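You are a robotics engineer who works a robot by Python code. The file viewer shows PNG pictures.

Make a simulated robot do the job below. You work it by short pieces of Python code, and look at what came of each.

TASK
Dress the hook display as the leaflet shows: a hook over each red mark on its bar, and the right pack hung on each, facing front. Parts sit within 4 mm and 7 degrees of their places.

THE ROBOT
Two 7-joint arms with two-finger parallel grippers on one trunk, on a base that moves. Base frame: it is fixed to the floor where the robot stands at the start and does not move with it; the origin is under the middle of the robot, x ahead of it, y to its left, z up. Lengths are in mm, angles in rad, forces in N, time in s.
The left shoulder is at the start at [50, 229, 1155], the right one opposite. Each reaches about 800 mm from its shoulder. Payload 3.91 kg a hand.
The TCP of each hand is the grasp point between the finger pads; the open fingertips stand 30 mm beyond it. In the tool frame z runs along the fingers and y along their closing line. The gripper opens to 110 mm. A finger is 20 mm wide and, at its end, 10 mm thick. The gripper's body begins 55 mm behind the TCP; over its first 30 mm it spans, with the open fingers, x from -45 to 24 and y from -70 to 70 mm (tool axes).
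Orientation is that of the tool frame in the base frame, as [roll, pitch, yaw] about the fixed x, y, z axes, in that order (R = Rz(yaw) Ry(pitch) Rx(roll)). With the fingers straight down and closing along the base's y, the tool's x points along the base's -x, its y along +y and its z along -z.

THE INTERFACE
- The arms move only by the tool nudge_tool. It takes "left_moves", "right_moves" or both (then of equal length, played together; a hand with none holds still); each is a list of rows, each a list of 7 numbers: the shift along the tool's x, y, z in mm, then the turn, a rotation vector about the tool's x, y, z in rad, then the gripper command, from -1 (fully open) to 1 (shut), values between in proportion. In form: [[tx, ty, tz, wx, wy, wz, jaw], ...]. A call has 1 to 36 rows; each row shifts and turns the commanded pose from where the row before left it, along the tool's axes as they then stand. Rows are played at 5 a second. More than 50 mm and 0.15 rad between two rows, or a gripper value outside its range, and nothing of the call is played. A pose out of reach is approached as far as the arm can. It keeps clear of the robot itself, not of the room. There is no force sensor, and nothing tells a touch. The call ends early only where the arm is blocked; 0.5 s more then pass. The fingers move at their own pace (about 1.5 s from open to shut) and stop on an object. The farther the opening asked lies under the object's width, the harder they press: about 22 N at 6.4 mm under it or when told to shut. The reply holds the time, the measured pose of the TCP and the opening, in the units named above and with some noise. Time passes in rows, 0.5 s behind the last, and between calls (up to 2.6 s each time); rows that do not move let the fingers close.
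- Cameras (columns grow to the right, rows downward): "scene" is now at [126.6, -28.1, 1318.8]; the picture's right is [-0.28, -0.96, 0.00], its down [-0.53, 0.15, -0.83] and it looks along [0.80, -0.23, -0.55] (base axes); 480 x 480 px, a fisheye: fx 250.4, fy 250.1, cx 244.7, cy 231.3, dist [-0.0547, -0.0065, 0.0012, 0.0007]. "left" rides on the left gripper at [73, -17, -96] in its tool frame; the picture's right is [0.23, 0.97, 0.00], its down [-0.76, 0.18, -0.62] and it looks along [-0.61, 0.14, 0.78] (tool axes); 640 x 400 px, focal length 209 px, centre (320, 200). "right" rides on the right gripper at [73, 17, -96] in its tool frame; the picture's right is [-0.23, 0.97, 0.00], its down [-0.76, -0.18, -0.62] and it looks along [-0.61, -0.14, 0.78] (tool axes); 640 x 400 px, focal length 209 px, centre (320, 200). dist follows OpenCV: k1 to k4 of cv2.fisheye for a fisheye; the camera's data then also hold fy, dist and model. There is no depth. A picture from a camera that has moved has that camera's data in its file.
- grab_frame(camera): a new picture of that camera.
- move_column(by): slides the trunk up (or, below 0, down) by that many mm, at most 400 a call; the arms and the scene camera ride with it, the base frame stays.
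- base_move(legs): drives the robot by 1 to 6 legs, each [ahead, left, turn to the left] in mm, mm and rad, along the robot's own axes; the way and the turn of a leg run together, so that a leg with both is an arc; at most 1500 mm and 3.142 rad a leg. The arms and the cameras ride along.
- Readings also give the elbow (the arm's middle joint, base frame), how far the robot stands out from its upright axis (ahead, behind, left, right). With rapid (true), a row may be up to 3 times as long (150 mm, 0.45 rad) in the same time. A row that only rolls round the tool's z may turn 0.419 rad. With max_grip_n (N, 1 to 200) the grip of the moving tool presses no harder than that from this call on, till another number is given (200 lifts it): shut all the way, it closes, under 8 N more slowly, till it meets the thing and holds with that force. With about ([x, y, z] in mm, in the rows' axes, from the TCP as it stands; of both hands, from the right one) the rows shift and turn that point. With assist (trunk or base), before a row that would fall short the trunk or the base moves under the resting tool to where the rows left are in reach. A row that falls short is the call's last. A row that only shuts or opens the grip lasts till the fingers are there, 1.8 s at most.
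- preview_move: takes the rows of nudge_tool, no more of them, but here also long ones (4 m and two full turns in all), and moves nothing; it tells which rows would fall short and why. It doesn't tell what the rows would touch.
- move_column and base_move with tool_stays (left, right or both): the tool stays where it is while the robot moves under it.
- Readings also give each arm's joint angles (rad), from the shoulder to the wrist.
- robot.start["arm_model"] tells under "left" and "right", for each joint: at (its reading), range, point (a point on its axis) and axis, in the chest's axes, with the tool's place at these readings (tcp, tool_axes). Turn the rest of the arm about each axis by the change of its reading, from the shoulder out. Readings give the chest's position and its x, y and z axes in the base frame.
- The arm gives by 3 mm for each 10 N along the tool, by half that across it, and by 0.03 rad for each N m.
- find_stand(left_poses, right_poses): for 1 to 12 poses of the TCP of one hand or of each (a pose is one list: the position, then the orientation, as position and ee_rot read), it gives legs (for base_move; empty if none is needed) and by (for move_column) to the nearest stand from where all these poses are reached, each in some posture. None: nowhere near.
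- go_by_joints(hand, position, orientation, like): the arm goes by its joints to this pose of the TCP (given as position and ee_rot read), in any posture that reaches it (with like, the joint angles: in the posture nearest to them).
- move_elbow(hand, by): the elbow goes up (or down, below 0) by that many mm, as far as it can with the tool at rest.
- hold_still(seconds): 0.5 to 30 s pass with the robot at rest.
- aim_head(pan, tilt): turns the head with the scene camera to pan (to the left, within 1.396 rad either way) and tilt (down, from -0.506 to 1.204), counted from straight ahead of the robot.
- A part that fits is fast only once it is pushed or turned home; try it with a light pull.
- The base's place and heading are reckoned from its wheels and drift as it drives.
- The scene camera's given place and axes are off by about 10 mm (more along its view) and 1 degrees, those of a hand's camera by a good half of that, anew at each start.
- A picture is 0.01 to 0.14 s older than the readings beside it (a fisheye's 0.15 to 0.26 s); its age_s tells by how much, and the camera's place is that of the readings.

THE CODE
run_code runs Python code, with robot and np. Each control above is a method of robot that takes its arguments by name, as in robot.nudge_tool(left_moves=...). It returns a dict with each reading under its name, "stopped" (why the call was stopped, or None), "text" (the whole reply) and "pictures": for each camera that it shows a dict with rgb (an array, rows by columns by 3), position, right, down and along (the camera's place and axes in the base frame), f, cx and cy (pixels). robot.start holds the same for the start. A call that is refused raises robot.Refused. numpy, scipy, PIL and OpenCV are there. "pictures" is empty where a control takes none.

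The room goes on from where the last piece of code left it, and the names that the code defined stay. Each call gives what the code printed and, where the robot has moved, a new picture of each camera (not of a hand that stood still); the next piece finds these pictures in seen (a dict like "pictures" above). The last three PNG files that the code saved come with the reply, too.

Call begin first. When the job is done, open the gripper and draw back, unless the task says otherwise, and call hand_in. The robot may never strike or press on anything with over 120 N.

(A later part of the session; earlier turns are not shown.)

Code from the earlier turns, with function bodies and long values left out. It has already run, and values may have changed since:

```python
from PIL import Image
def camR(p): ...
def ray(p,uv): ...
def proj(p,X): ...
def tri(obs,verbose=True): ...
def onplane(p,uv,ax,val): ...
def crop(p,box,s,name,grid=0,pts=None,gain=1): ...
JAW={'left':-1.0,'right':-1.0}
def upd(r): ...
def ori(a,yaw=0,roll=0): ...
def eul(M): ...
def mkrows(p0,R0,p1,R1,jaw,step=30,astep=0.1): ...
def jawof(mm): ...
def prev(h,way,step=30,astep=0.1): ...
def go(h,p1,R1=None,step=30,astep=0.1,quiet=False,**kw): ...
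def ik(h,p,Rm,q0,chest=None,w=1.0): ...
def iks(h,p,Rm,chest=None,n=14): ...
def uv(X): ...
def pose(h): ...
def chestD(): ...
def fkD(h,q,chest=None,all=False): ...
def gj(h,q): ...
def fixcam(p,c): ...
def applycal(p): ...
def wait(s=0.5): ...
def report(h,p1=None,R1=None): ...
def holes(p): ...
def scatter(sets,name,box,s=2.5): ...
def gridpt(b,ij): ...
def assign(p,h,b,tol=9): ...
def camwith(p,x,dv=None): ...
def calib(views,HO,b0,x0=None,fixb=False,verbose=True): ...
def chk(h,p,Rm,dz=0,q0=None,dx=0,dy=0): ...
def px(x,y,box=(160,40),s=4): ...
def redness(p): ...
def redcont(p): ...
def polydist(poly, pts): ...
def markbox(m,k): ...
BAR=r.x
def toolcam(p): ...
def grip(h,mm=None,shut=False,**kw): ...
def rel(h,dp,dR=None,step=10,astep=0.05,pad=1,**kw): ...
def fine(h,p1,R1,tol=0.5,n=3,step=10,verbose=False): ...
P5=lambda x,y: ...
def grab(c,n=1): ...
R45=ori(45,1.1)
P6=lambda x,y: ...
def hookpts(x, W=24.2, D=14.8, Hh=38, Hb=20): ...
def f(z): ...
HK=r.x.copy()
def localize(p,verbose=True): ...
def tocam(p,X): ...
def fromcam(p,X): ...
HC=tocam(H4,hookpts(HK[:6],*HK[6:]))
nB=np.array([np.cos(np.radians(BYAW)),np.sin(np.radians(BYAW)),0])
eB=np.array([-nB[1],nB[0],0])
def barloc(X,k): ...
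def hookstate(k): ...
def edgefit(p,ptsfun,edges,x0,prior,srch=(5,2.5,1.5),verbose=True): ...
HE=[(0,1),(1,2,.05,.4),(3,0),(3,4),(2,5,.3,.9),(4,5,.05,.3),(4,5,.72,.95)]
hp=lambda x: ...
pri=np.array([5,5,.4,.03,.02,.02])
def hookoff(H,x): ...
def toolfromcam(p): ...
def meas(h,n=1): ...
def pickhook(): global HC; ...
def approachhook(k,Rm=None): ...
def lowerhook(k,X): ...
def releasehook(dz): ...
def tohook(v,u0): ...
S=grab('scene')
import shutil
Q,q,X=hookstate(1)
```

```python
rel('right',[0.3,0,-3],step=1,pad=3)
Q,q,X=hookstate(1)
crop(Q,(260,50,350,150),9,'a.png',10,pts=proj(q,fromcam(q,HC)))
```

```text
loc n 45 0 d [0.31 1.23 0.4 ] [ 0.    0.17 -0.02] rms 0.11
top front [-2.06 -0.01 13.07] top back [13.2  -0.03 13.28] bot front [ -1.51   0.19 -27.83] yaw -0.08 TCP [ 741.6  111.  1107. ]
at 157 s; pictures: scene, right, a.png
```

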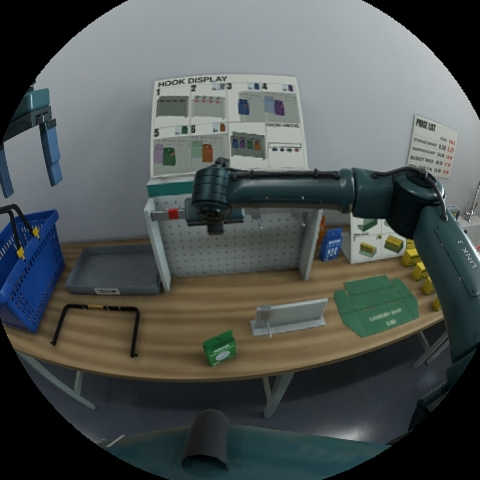

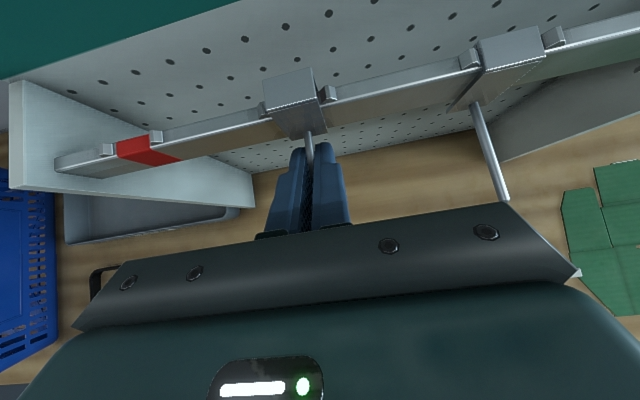

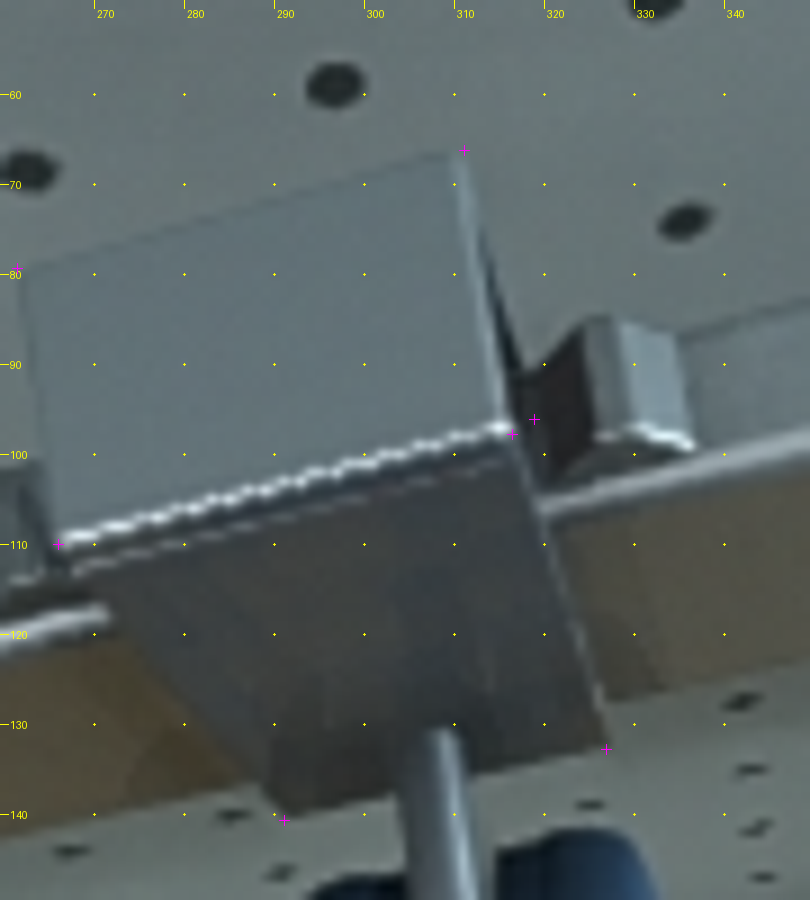

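```python
rel('right',[0,0,-11.2],step=2,pad=3)
Q,q,X=hookstate(1)
crop(Q,(240,40,380,180),5,'a.png',10,pts=proj(q,fromcam(q,HC)))
```

```text
loc n 47 0 d [ 0.88  0.43 -0.46] [-0.11  0.1  -0.1 ] rms 0.14
top front [-1.98 -0.03  2.89] top back [13.27 -0.07  3.12] bot front [ -1.37   0.2  -38.01] yaw -0.13 TCP [ 740.9  111.  1096.9]
at 159 s; pictures: scene, right, a.png
```

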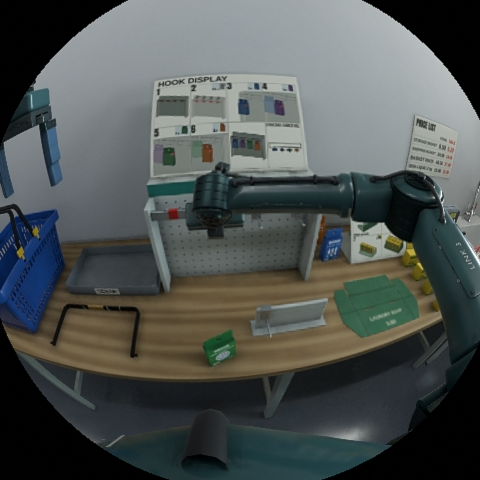

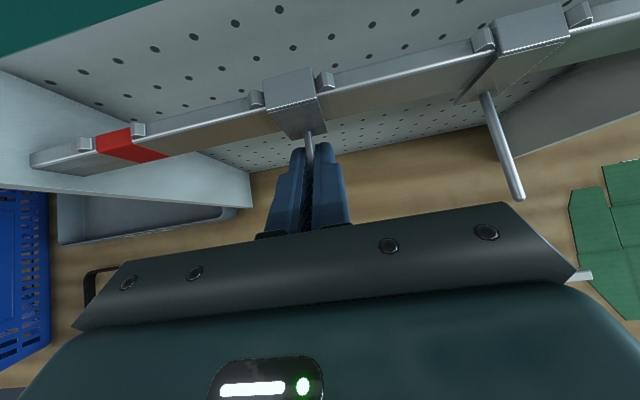

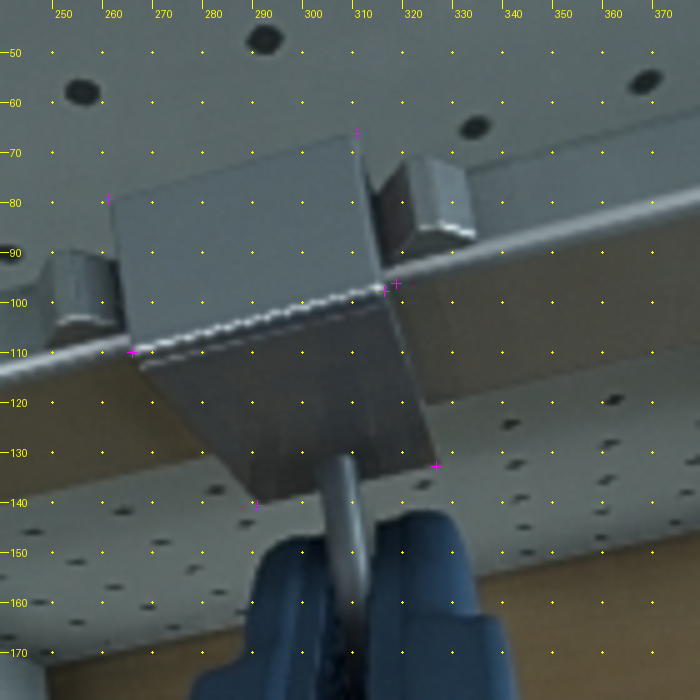

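```python
releasehook(-0.8)
go('right',[620,5,1080],R45,step=30,quiet=True)
go('right',[578,5,955],R45,step=25);wait()
H=grab('right');S=grab('scene');crop(S,(180,270,340,390),7,'c.png',10)
TC=toolcam(H)
for q in [(74,329),(133,253),(578,270),(503,202)]: print(q,onplane(TC,q,0,24),onplane(TC,q,2,-55))
```

```text
opening 25.9
right p=[576.6   4.2 957.5] open=25.9 q=[ 1.48  0.6  -2.02  2.18  0.4  -1.38 -1.26] elbow=[ 454. -277. 1202.] t=164.9 err=[-1.4 -0.8  2.5] rot=[ 0.06  0.25 -0.48]
(74, 329) [ 24.    -48.145 -77.951] [ -25.648 -132.81   -55.   ]
(133, 253) [ 24.    -49.309 -56.354] [ 22.646 -51.657 -55.   ]
(578, 270) [ 24.     55.429 -77.336] [-22.769  96.288 -55.   ]
(503, 202) [ 24.     54.997 -59.601] [ 18.994  59.316 -55.   ]
at 165 s; pictures: scene, right, b.png, c.png
```

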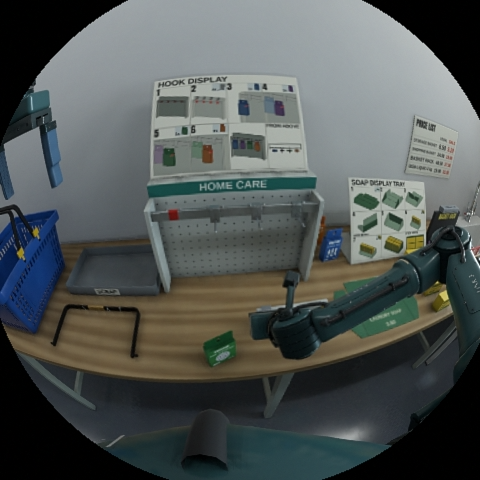

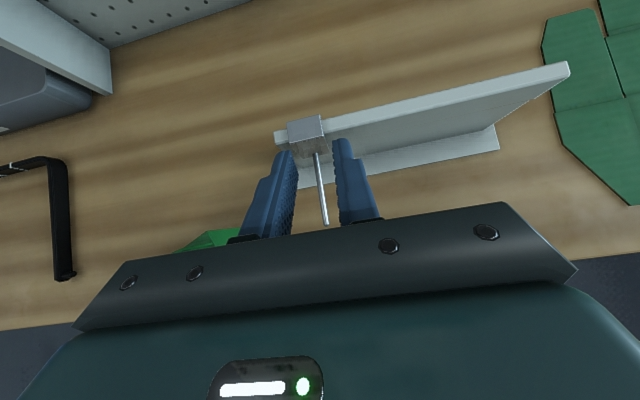

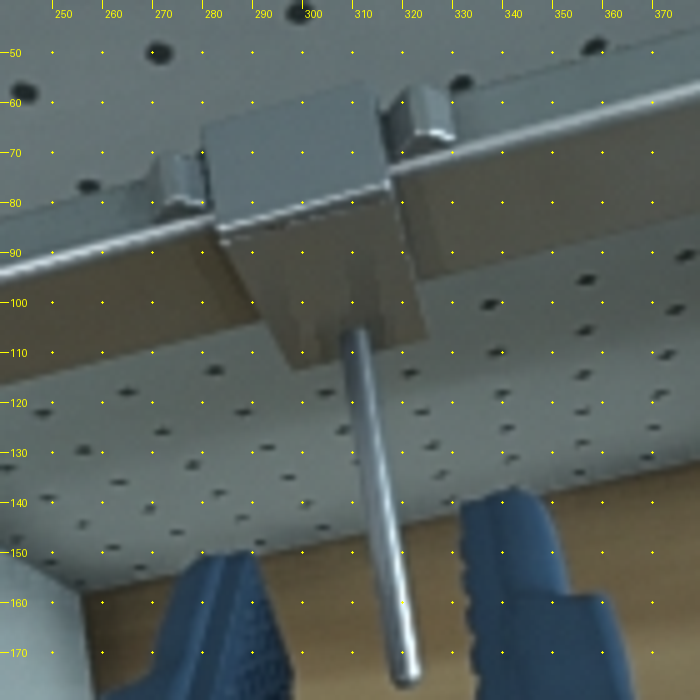

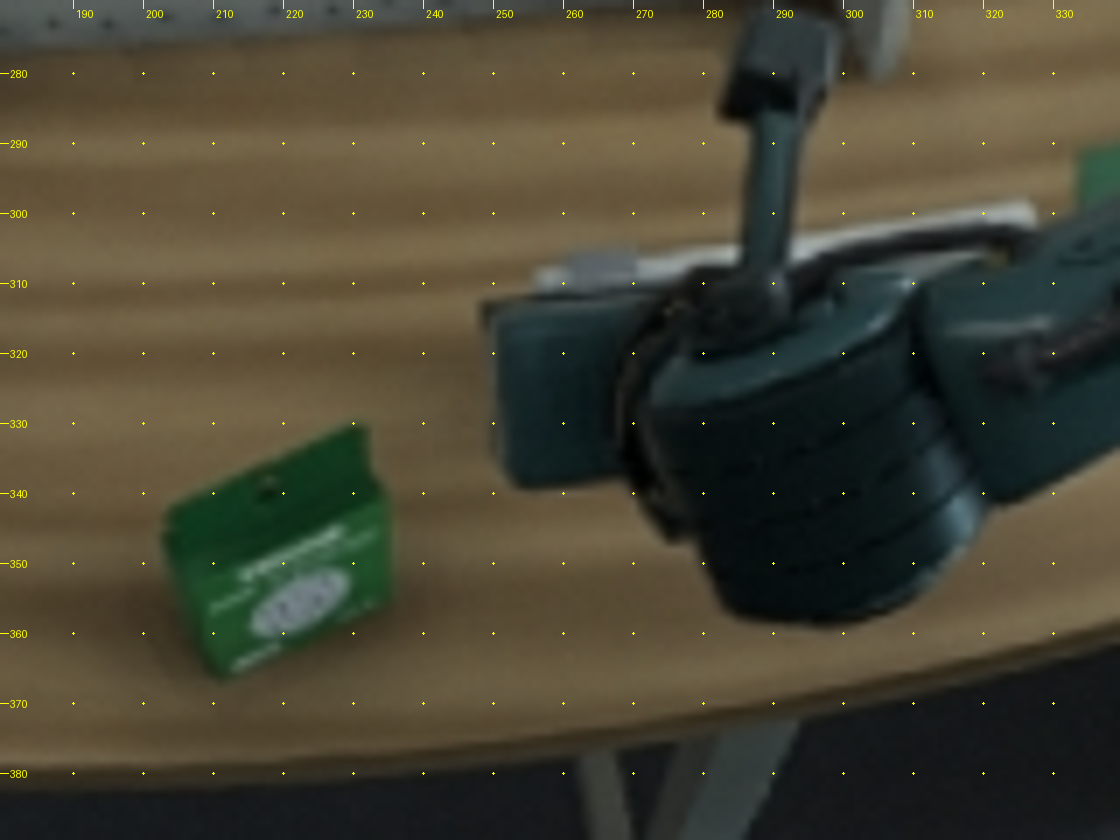

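```python
x=edgefit(H,hp,HE[:4],np.r_[612.6,5,935.6,HK[3:6]],pri);d=hookoff(H,x);print(d)
rel('right',d+[-1,0,14],step=6,pad=2)
H=grab('right');x=edgefit(H,hp,HE[:4],np.r_[x[:2],935.6,HK[3:6]],pri);d=hookoff(H,x);print(d)
rel('right',d*[.7,.7,1],step=3,pad=2)
H=grab('right');x=edgefit(H,hp,HE[:4],np.r_[x[:2],935.6,HK[3:6]],pri);d=hookoff(H,x);print(d)
if abs(d[1])>0.8:
    rel('right',[0,d[1]*.7,0],step=2,pad=2)
    H=grab('right');x=edgefit(H,hp,HE[:4],np.r_[x[:2],935.6,HK[3:6]],pri);d=hookoff(H,x);print(d)
crop(H,(250,40,390,240),5,'a.png',10,pts=proj(H,hp(x)));report('right')
```

```text
edgefit n 27 med 0.36
[ -0.439   3.097 -44.685]
edgefit n 38 med 0.25
[  2.352  -0.717 -14.097]
edgefit n 42 med 0.3
[ 1.518  0.491 -1.428]
right p=[576.    4.8 912.4] open=25.9 q=[ 1.38  0.56 -2.06  2.1   0.3  -1.34 -1.22] elbow=[ 453. -267. 1174.] t=168.5
at 169 s; pictures: scene, right, a.png
```

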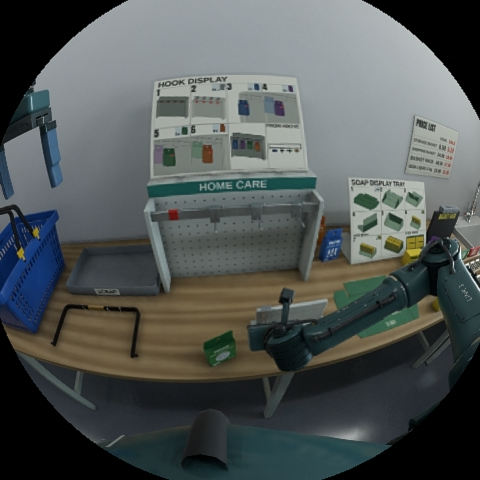

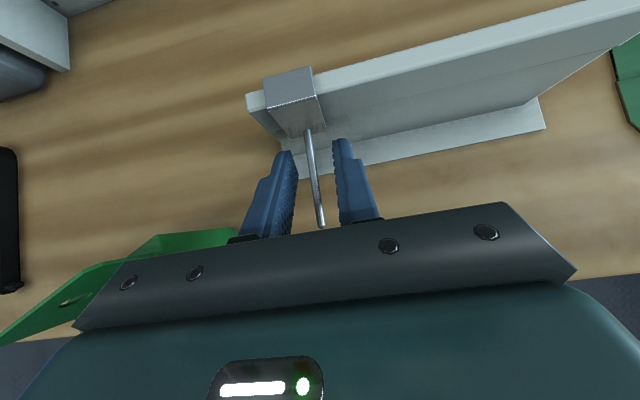

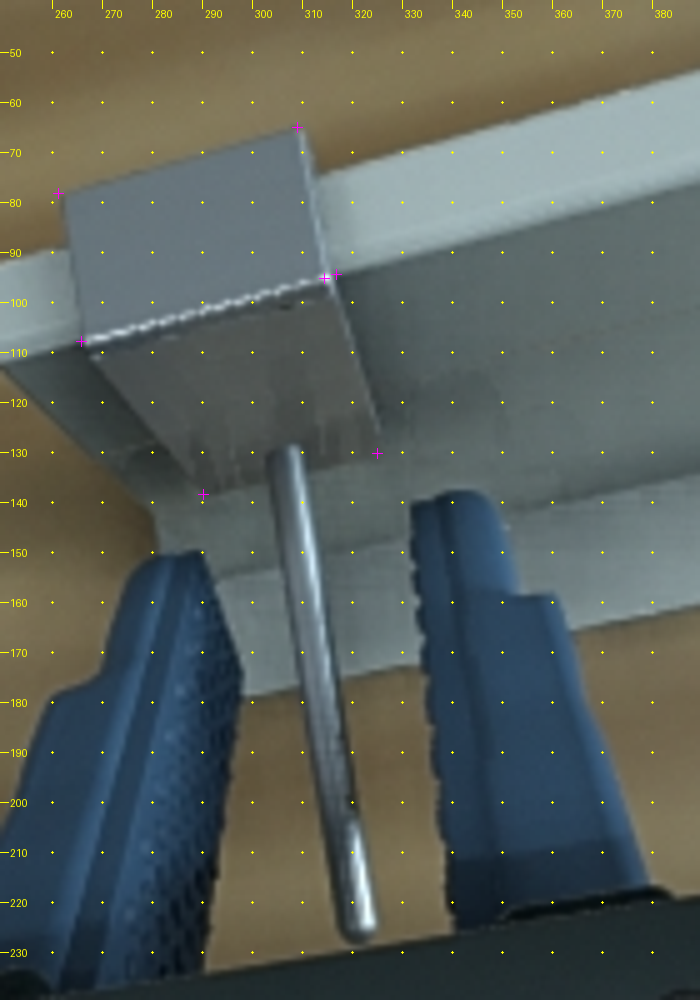

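```python
pickhook();shutil.copy('a.png','c.png')
rel('right',[20,0,60],step=20)
X=approachhook(0)
```

```text
opening 3.7
edgefit n 45 med 0.37
edgefit n 63 med 0.26
shift [-0.254 -0.284  0.17 ] rot [ 0.542 -0.725  0.909]
right p=[ 708.8  211.3 1127.7] open=3.7 q=[ 1.71 -0.06 -1.67  1.31  0.95 -1.36 -1.69] elbow=[ 492.  -78. 1278.] t=179.0 err=[-3.1 -0.2 -2.3] rot=[-0.02 -0.04  0.29]
loc n 39 0 d [0.61 0.96 1.24] [ 0.02  0.17 -0.05] rms 0.13
top front [-29.85   1.06  31.09] top back [-14.6    1.1   31.38] bot front [-29.07   1.21  -9.81] yaw 0.18 TCP [ 708.8  211.  1127.3]
loc n 28 0 d [1.96 1.81 0.69] [-0.    0.2  -0.03] rms 0.13
top front [-7.53 -0.75 29.56] top back [ 7.72 -0.7  29.85] bot front [ -6.74  -0.58 -11.34] yaw 0.18 TCP [ 731.6  210.1 1125.7]
loc n 16 0 d [ 0.61  0.68 -0.44] [-0.    0.1   0.01] rms 0.04
top front [-2.06  0.86 26.38] top back [13.19  0.91 26.66] bot front [ -1.3    1.03 -14.52] yaw 0.19 TCP [ 737.6  212.6 1123.5]
at 183 s; pictures: scene, right, c.png, a.png
```

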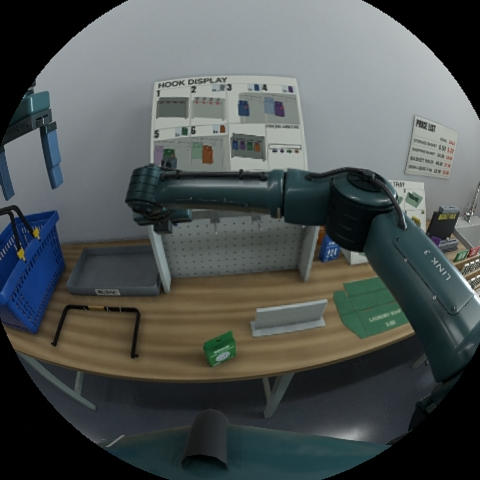

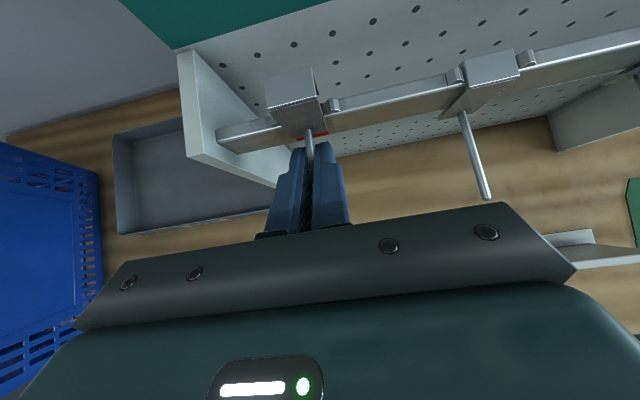

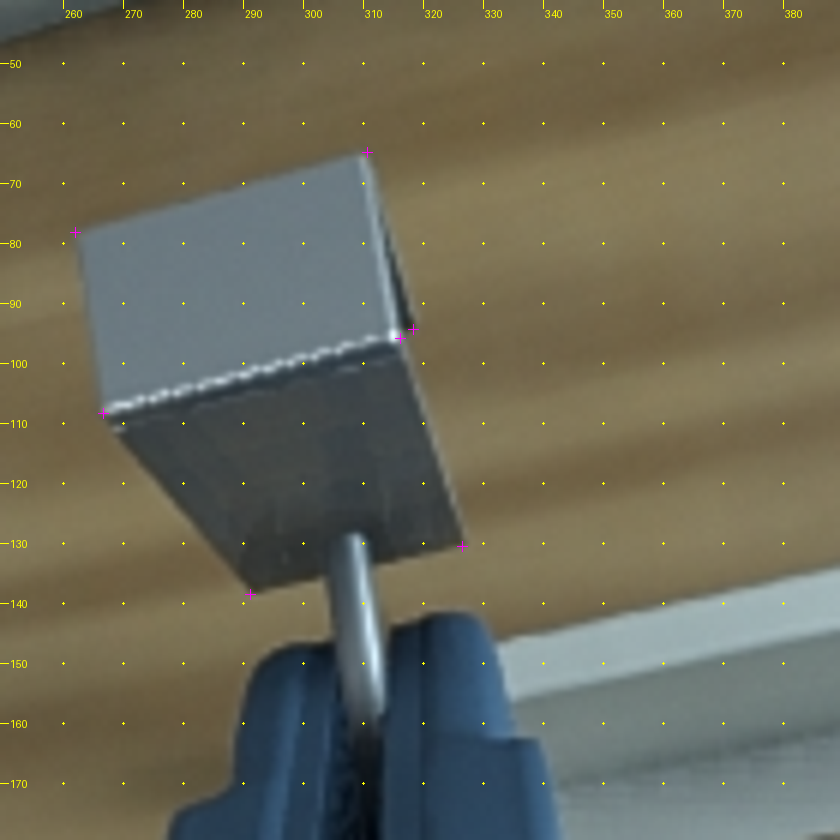

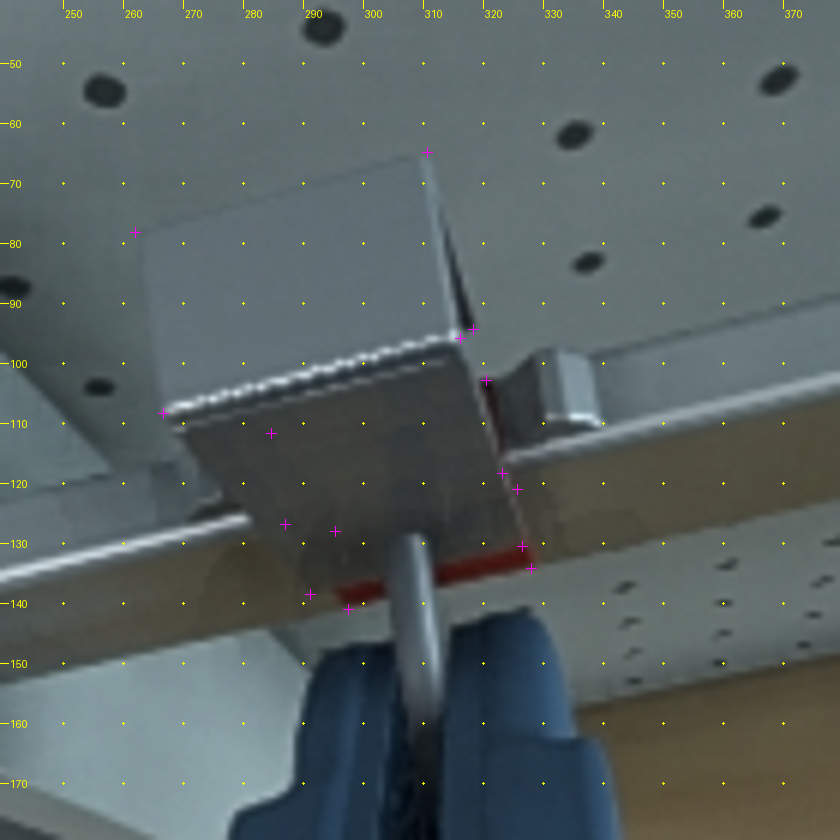

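```python
lowerhook(0,X)
```

```text
loc n 32 0 d [1.82 1.1  0.14] [-0.02  0.13  0.04] rms 0.12
top front [-1.98 -1.34 15.22] top back [13.27 -1.29 15.52] bot front [ -1.17  -1.18 -25.68] yaw 0.18 TCP [ 737.4  210.7 1112.1]
edgefit n 48 med 0.43
slip [ 0.464  0.117 -0.074]
loc n 35 0 d [ 0.79  1.5  -0.02] [-0.05  0.17  0.04] rms 0.09
top front [-1.9  -0.17  2.09] top back [13.35 -0.12  2.4 ] bot front [ -1.07  -0.   -38.81] yaw 0.20 TCP [ 737.5  210.3 1098.2]
at 187 s; pictures: scene, right, a.png, b.png
```

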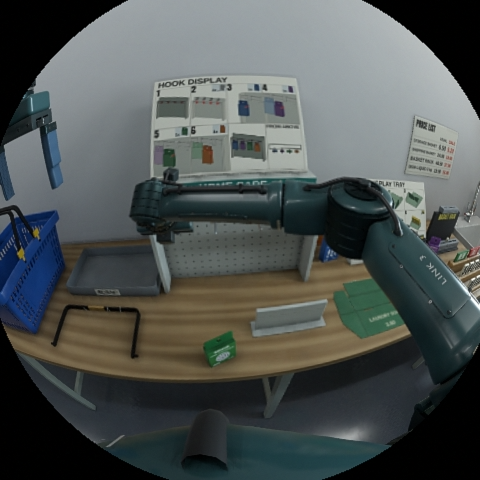

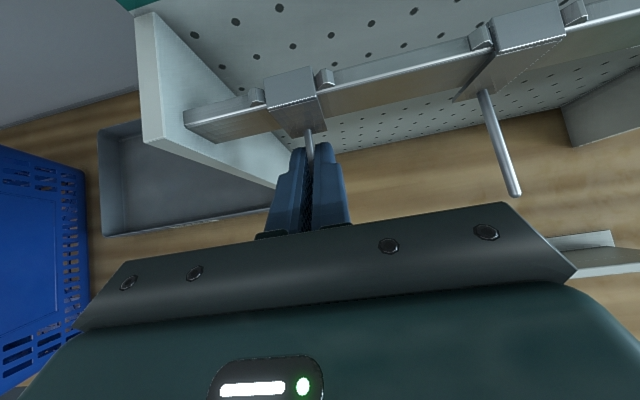

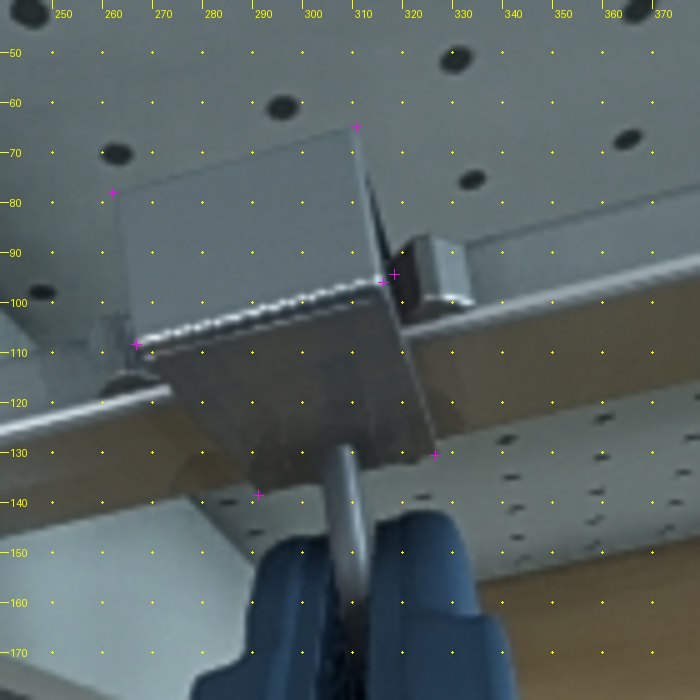

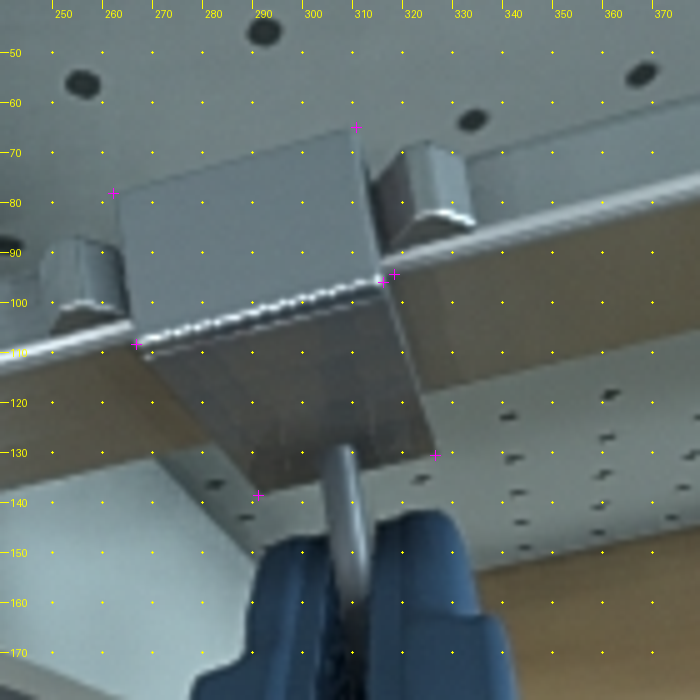

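```python
releasehook(0)
go('right',[640,200,1130],ori(30,1.1))
PV=[]
for p,o in [([660,160,1070],(15,1,0)),([690,160,1140],(40,1,0)),([660,-40,1070],(15,1,0)),([690,-40,1140],(40,1,0)),([640,60,1090],(15,1,0))]:
    if len(PV)==2: go('right',[640,60,1120],ori(25,1),quiet=True)
    go('right',p,ori(*o));wait();PV.append(localize(grab('right')))
crop(PV[0],(120,0,560,230),3,'a.png',20);crop(PV[1],(120,0,560,230),3,'b.png',20)
```

```text
opening 25.9
right p=[ 638.5  200.2 1130.9] open=25.9 q=[ 1.75 -0.   -1.78  1.74  0.68 -1.55 -1.31] elbow=[ 495.  -97. 1289.] t=190.3 err=[-1.5  0.2  0.9] rot=[ 0.39 -0.16  0.02]
right p=[ 659.7  157.6 1071.5] open=25.9 q=[ 1.65  0.04 -2.04  1.78  0.28 -1.58 -1.09] elbow=[ 495. -112. 1255.] t=191.3 err=[-0.3 -2.4  1.5] rot=[-0.11 -0.23 -0.29]
loc n 101 0 d [ 0.44  0.97 -0.09] [-0.04  0.05  0.02] rms 0.09
right p=[ 690.4  161.9 1138.8] open=25.9 q=[ 1.78  0.11 -1.76  1.6   0.9  -1.37 -1.53] elbow=[ 490. -132. 1304.] t=193.2 err=[ 0.4  1.9 -1.2] rot=[-0.21  0.26 -0.12]
loc n 64 0 d [ 0.18  1.41 -0.1 ] [0.04 0.16 0.02] rms 0.13
right p=[ 660.5  -42.2 1070.5] open=25.9 q=[ 1.7   0.71 -2.16  2.17 -0.03 -1.36 -1.14] elbow=[ 428. -308. 1259.] t=196.2 err=[ 0.5 -2.2  0.5] rot=[-0.43 -0.19 -0.02]
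loc n 105 0 d [-0.15  0.59 -1.  ] [ 0.04  0.02 -0.12] rms 0.12
right p=[ 691.   -39.5 1139.3] open=25.9 q=[ 2.03  0.7  -2.03  1.99  0.92 -1.08 -1.62] elbow=[ 414. -304. 1338.] t=198.1 err=[ 1.   0.5 -0.7] rot=[0.28 0.21 0.12]
loc n 67 0 d [-0.13  0.81  1.05] [ 0.03  0.06 -0.01] rms 0.11
right p=[ 638.6   58.2 1091.3] open=25.9 q=[ 1.76  0.35 -2.1   2.12  0.22 -1.59 -1.06] elbow=[ 479. -207. 1281.] t=200.0 err=[-1.4 -1.8  1.3] rot=[ 0.11  0.   -0.37]
loc n 101 0 d [-0.55  0.34 -0.27] [-0.08  0.04 -0.07] rms 0.08
at 200 s; pictures: scene, right, a.png, b.png
```

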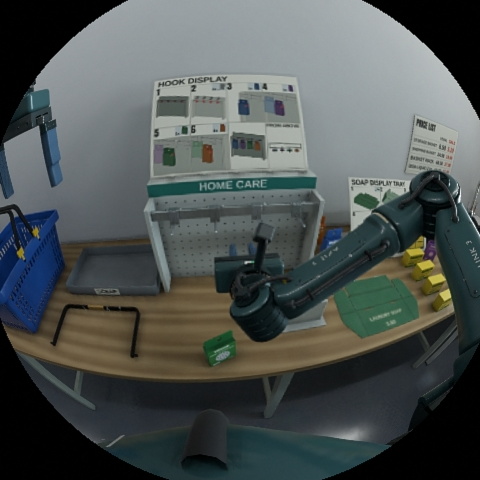

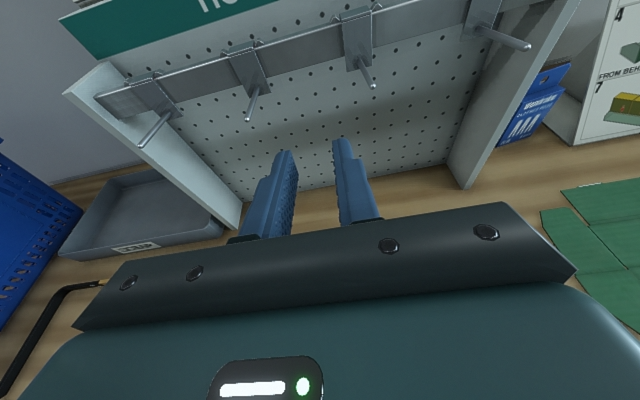

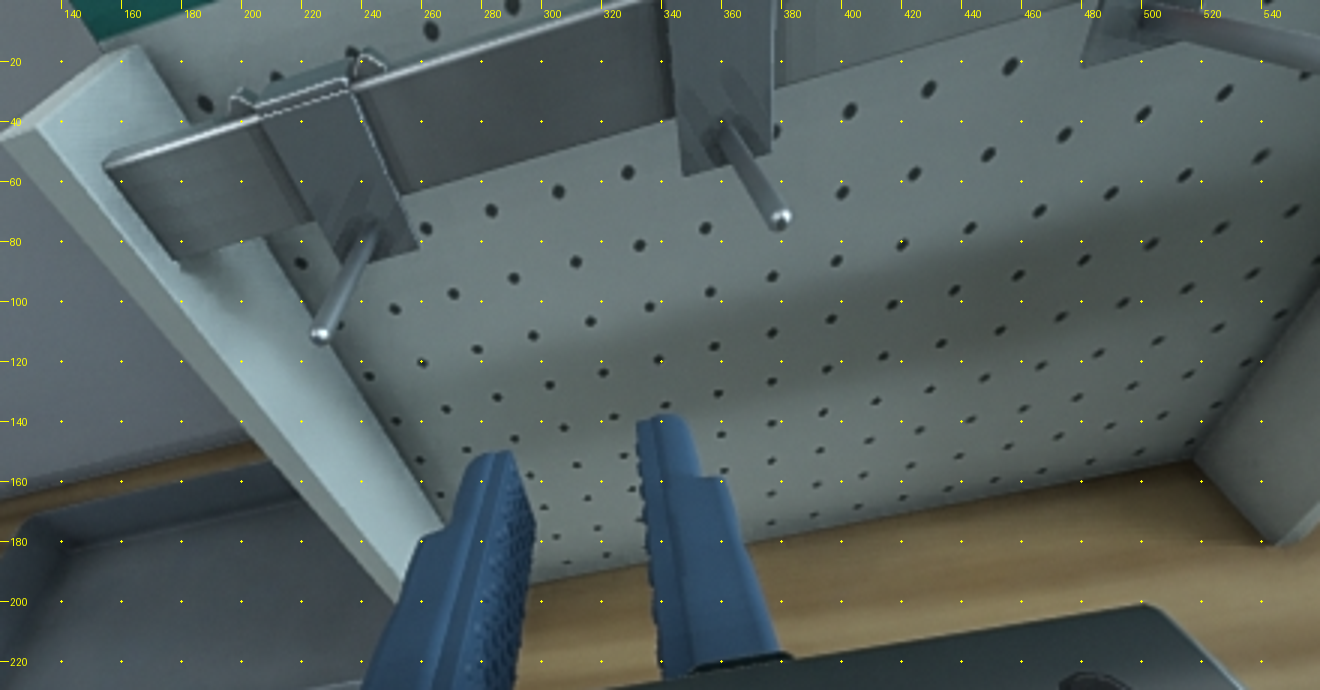

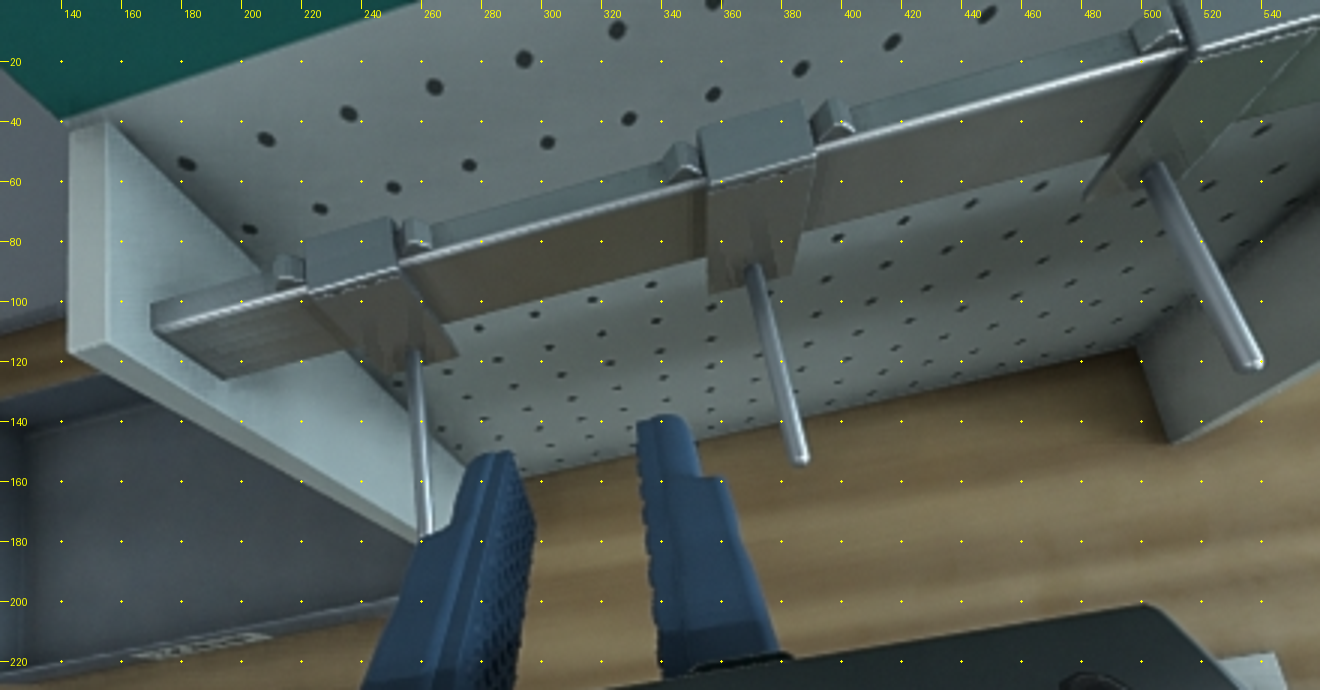

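```python
def barpt(k,loc):
    c=markbox(BAR,k).mean(0);c=c-nB*BAR[5]/2;c[2]=BAR[3]
    return c+nB*loc[0]+eB*loc[1]+[0,0,loc[2]]
tiles=[]
for k in range(4):
    row=[]
    for p in PV:
        c=proj(p,barpt(k,[-60.5,0,-26]))
        if 0<c[0]<640 and 0<c[1]<400:
            b=(int(c[0])-14,int(c[1])-14,int(c[0])+14,int(c[1])+14);row.append(np.array(crop(p,b,9,None,0,pts=[c])))
        else: row.append(np.zeros((252,252,3),np.uint8))
    tiles.append(np.hstack(row))
Image.fromarray(np.vstack(tiles)).save('a.png')
```

```text
at 200 s; pictures: a.png
```

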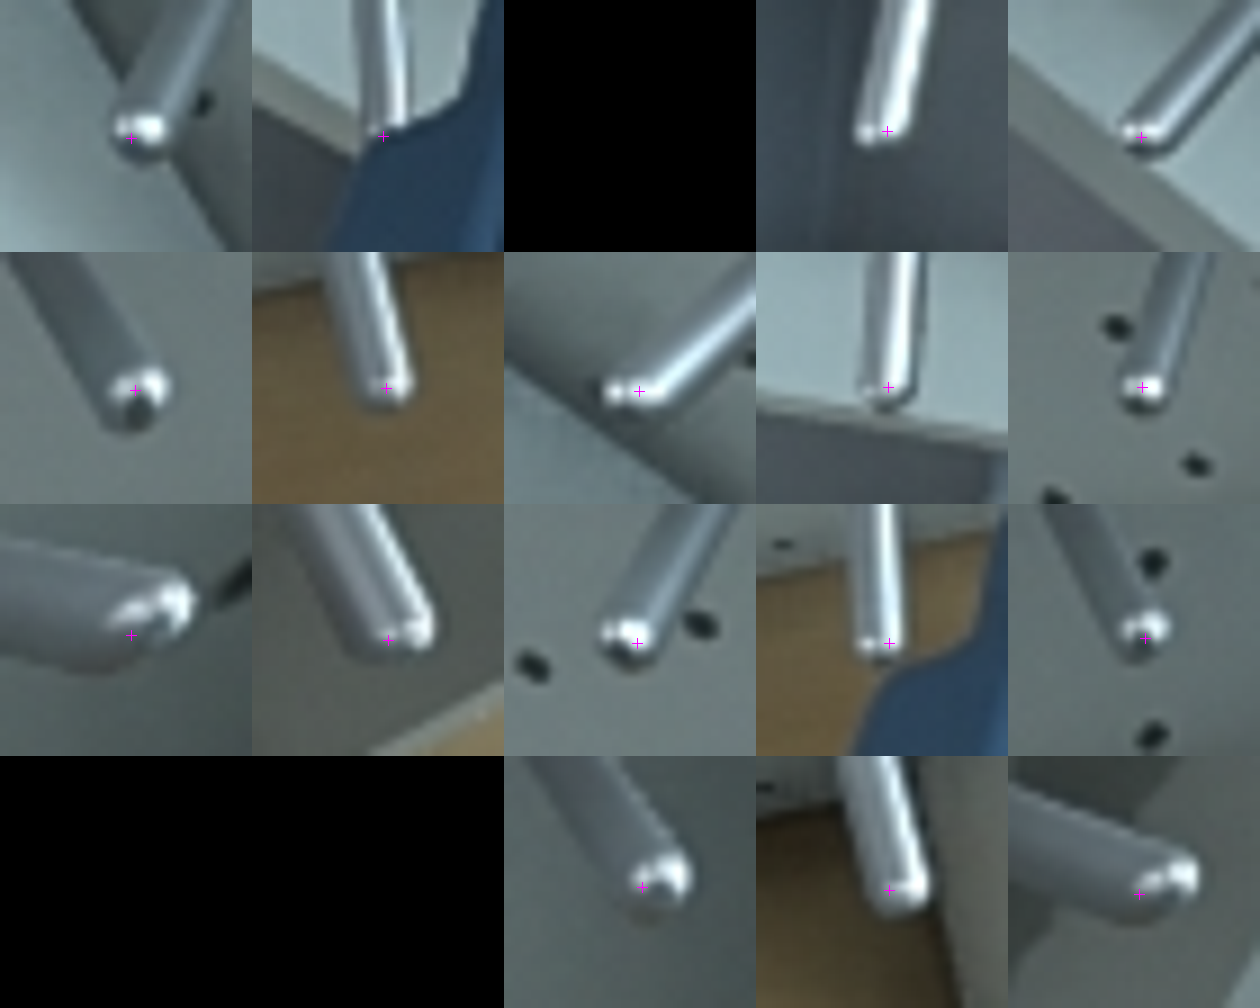

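```python
TIPV=[-0.7,0,0.5,-0.8]
JAW['right']=-1
go('right',[640,-200,1080],ori(25,0))
BL=[]
for p,o in [([740,-260,1010],(25,0,0)),([760,-250,950],(15,0,0)),([760,-330,1000],(25,25,0))]:
    go('right',p,ori(*o),step=25);wait();BL.append(grab('right'))
for i,n in zip((0,1,2),'abc'): crop(BL[i],(200,0,460,220),4.5,n+'.png',20)
```

```text
right p=[ 645.1 -201.  1080.5] open=110.0 q=[ 1.82  1.32 -2.14  2.22  0.17 -0.84 -1.55] elbow=[ 279. -415. 1254.] t=202.7 err=[ 5.1 -1.   0.5] rot=[ 0.28 -0.2   0.53]
right p=[ 739.9 -260.1 1008. ] open=110.0 q=[ 1.59  1.12 -2.08  1.7  -0.03 -0.53 -1.33] elbow=[ 338. -390. 1234.] t=204.4 err=[-0.1 -0.1 -2. ] rot=[-0.23 -0.15 -0.06]
right p=[ 759.4 -248.1  950.6] open=110.0 q=[ 1.22  1.   -1.87  1.5  -0.59 -0.63 -0.9 ] elbow=[ 362. -368. 1172.] t=205.9 err=[-0.6  1.9  0.6] rot=[-0.01 -0.23 -0.22]
right p=[ 758.2 -330.5 1000.1] open=110.0 q=[ 0.72  1.07 -0.77  1.19 -1.05  0.54 -1.  ] elbow=[ 306. -381. 1127.] t=208.3 err=[-1.8 -0.5  0.1] rot=[0.06 0.37 0.12]
at 209 s; pictures: scene, right, a.png, b.png, c.png
```

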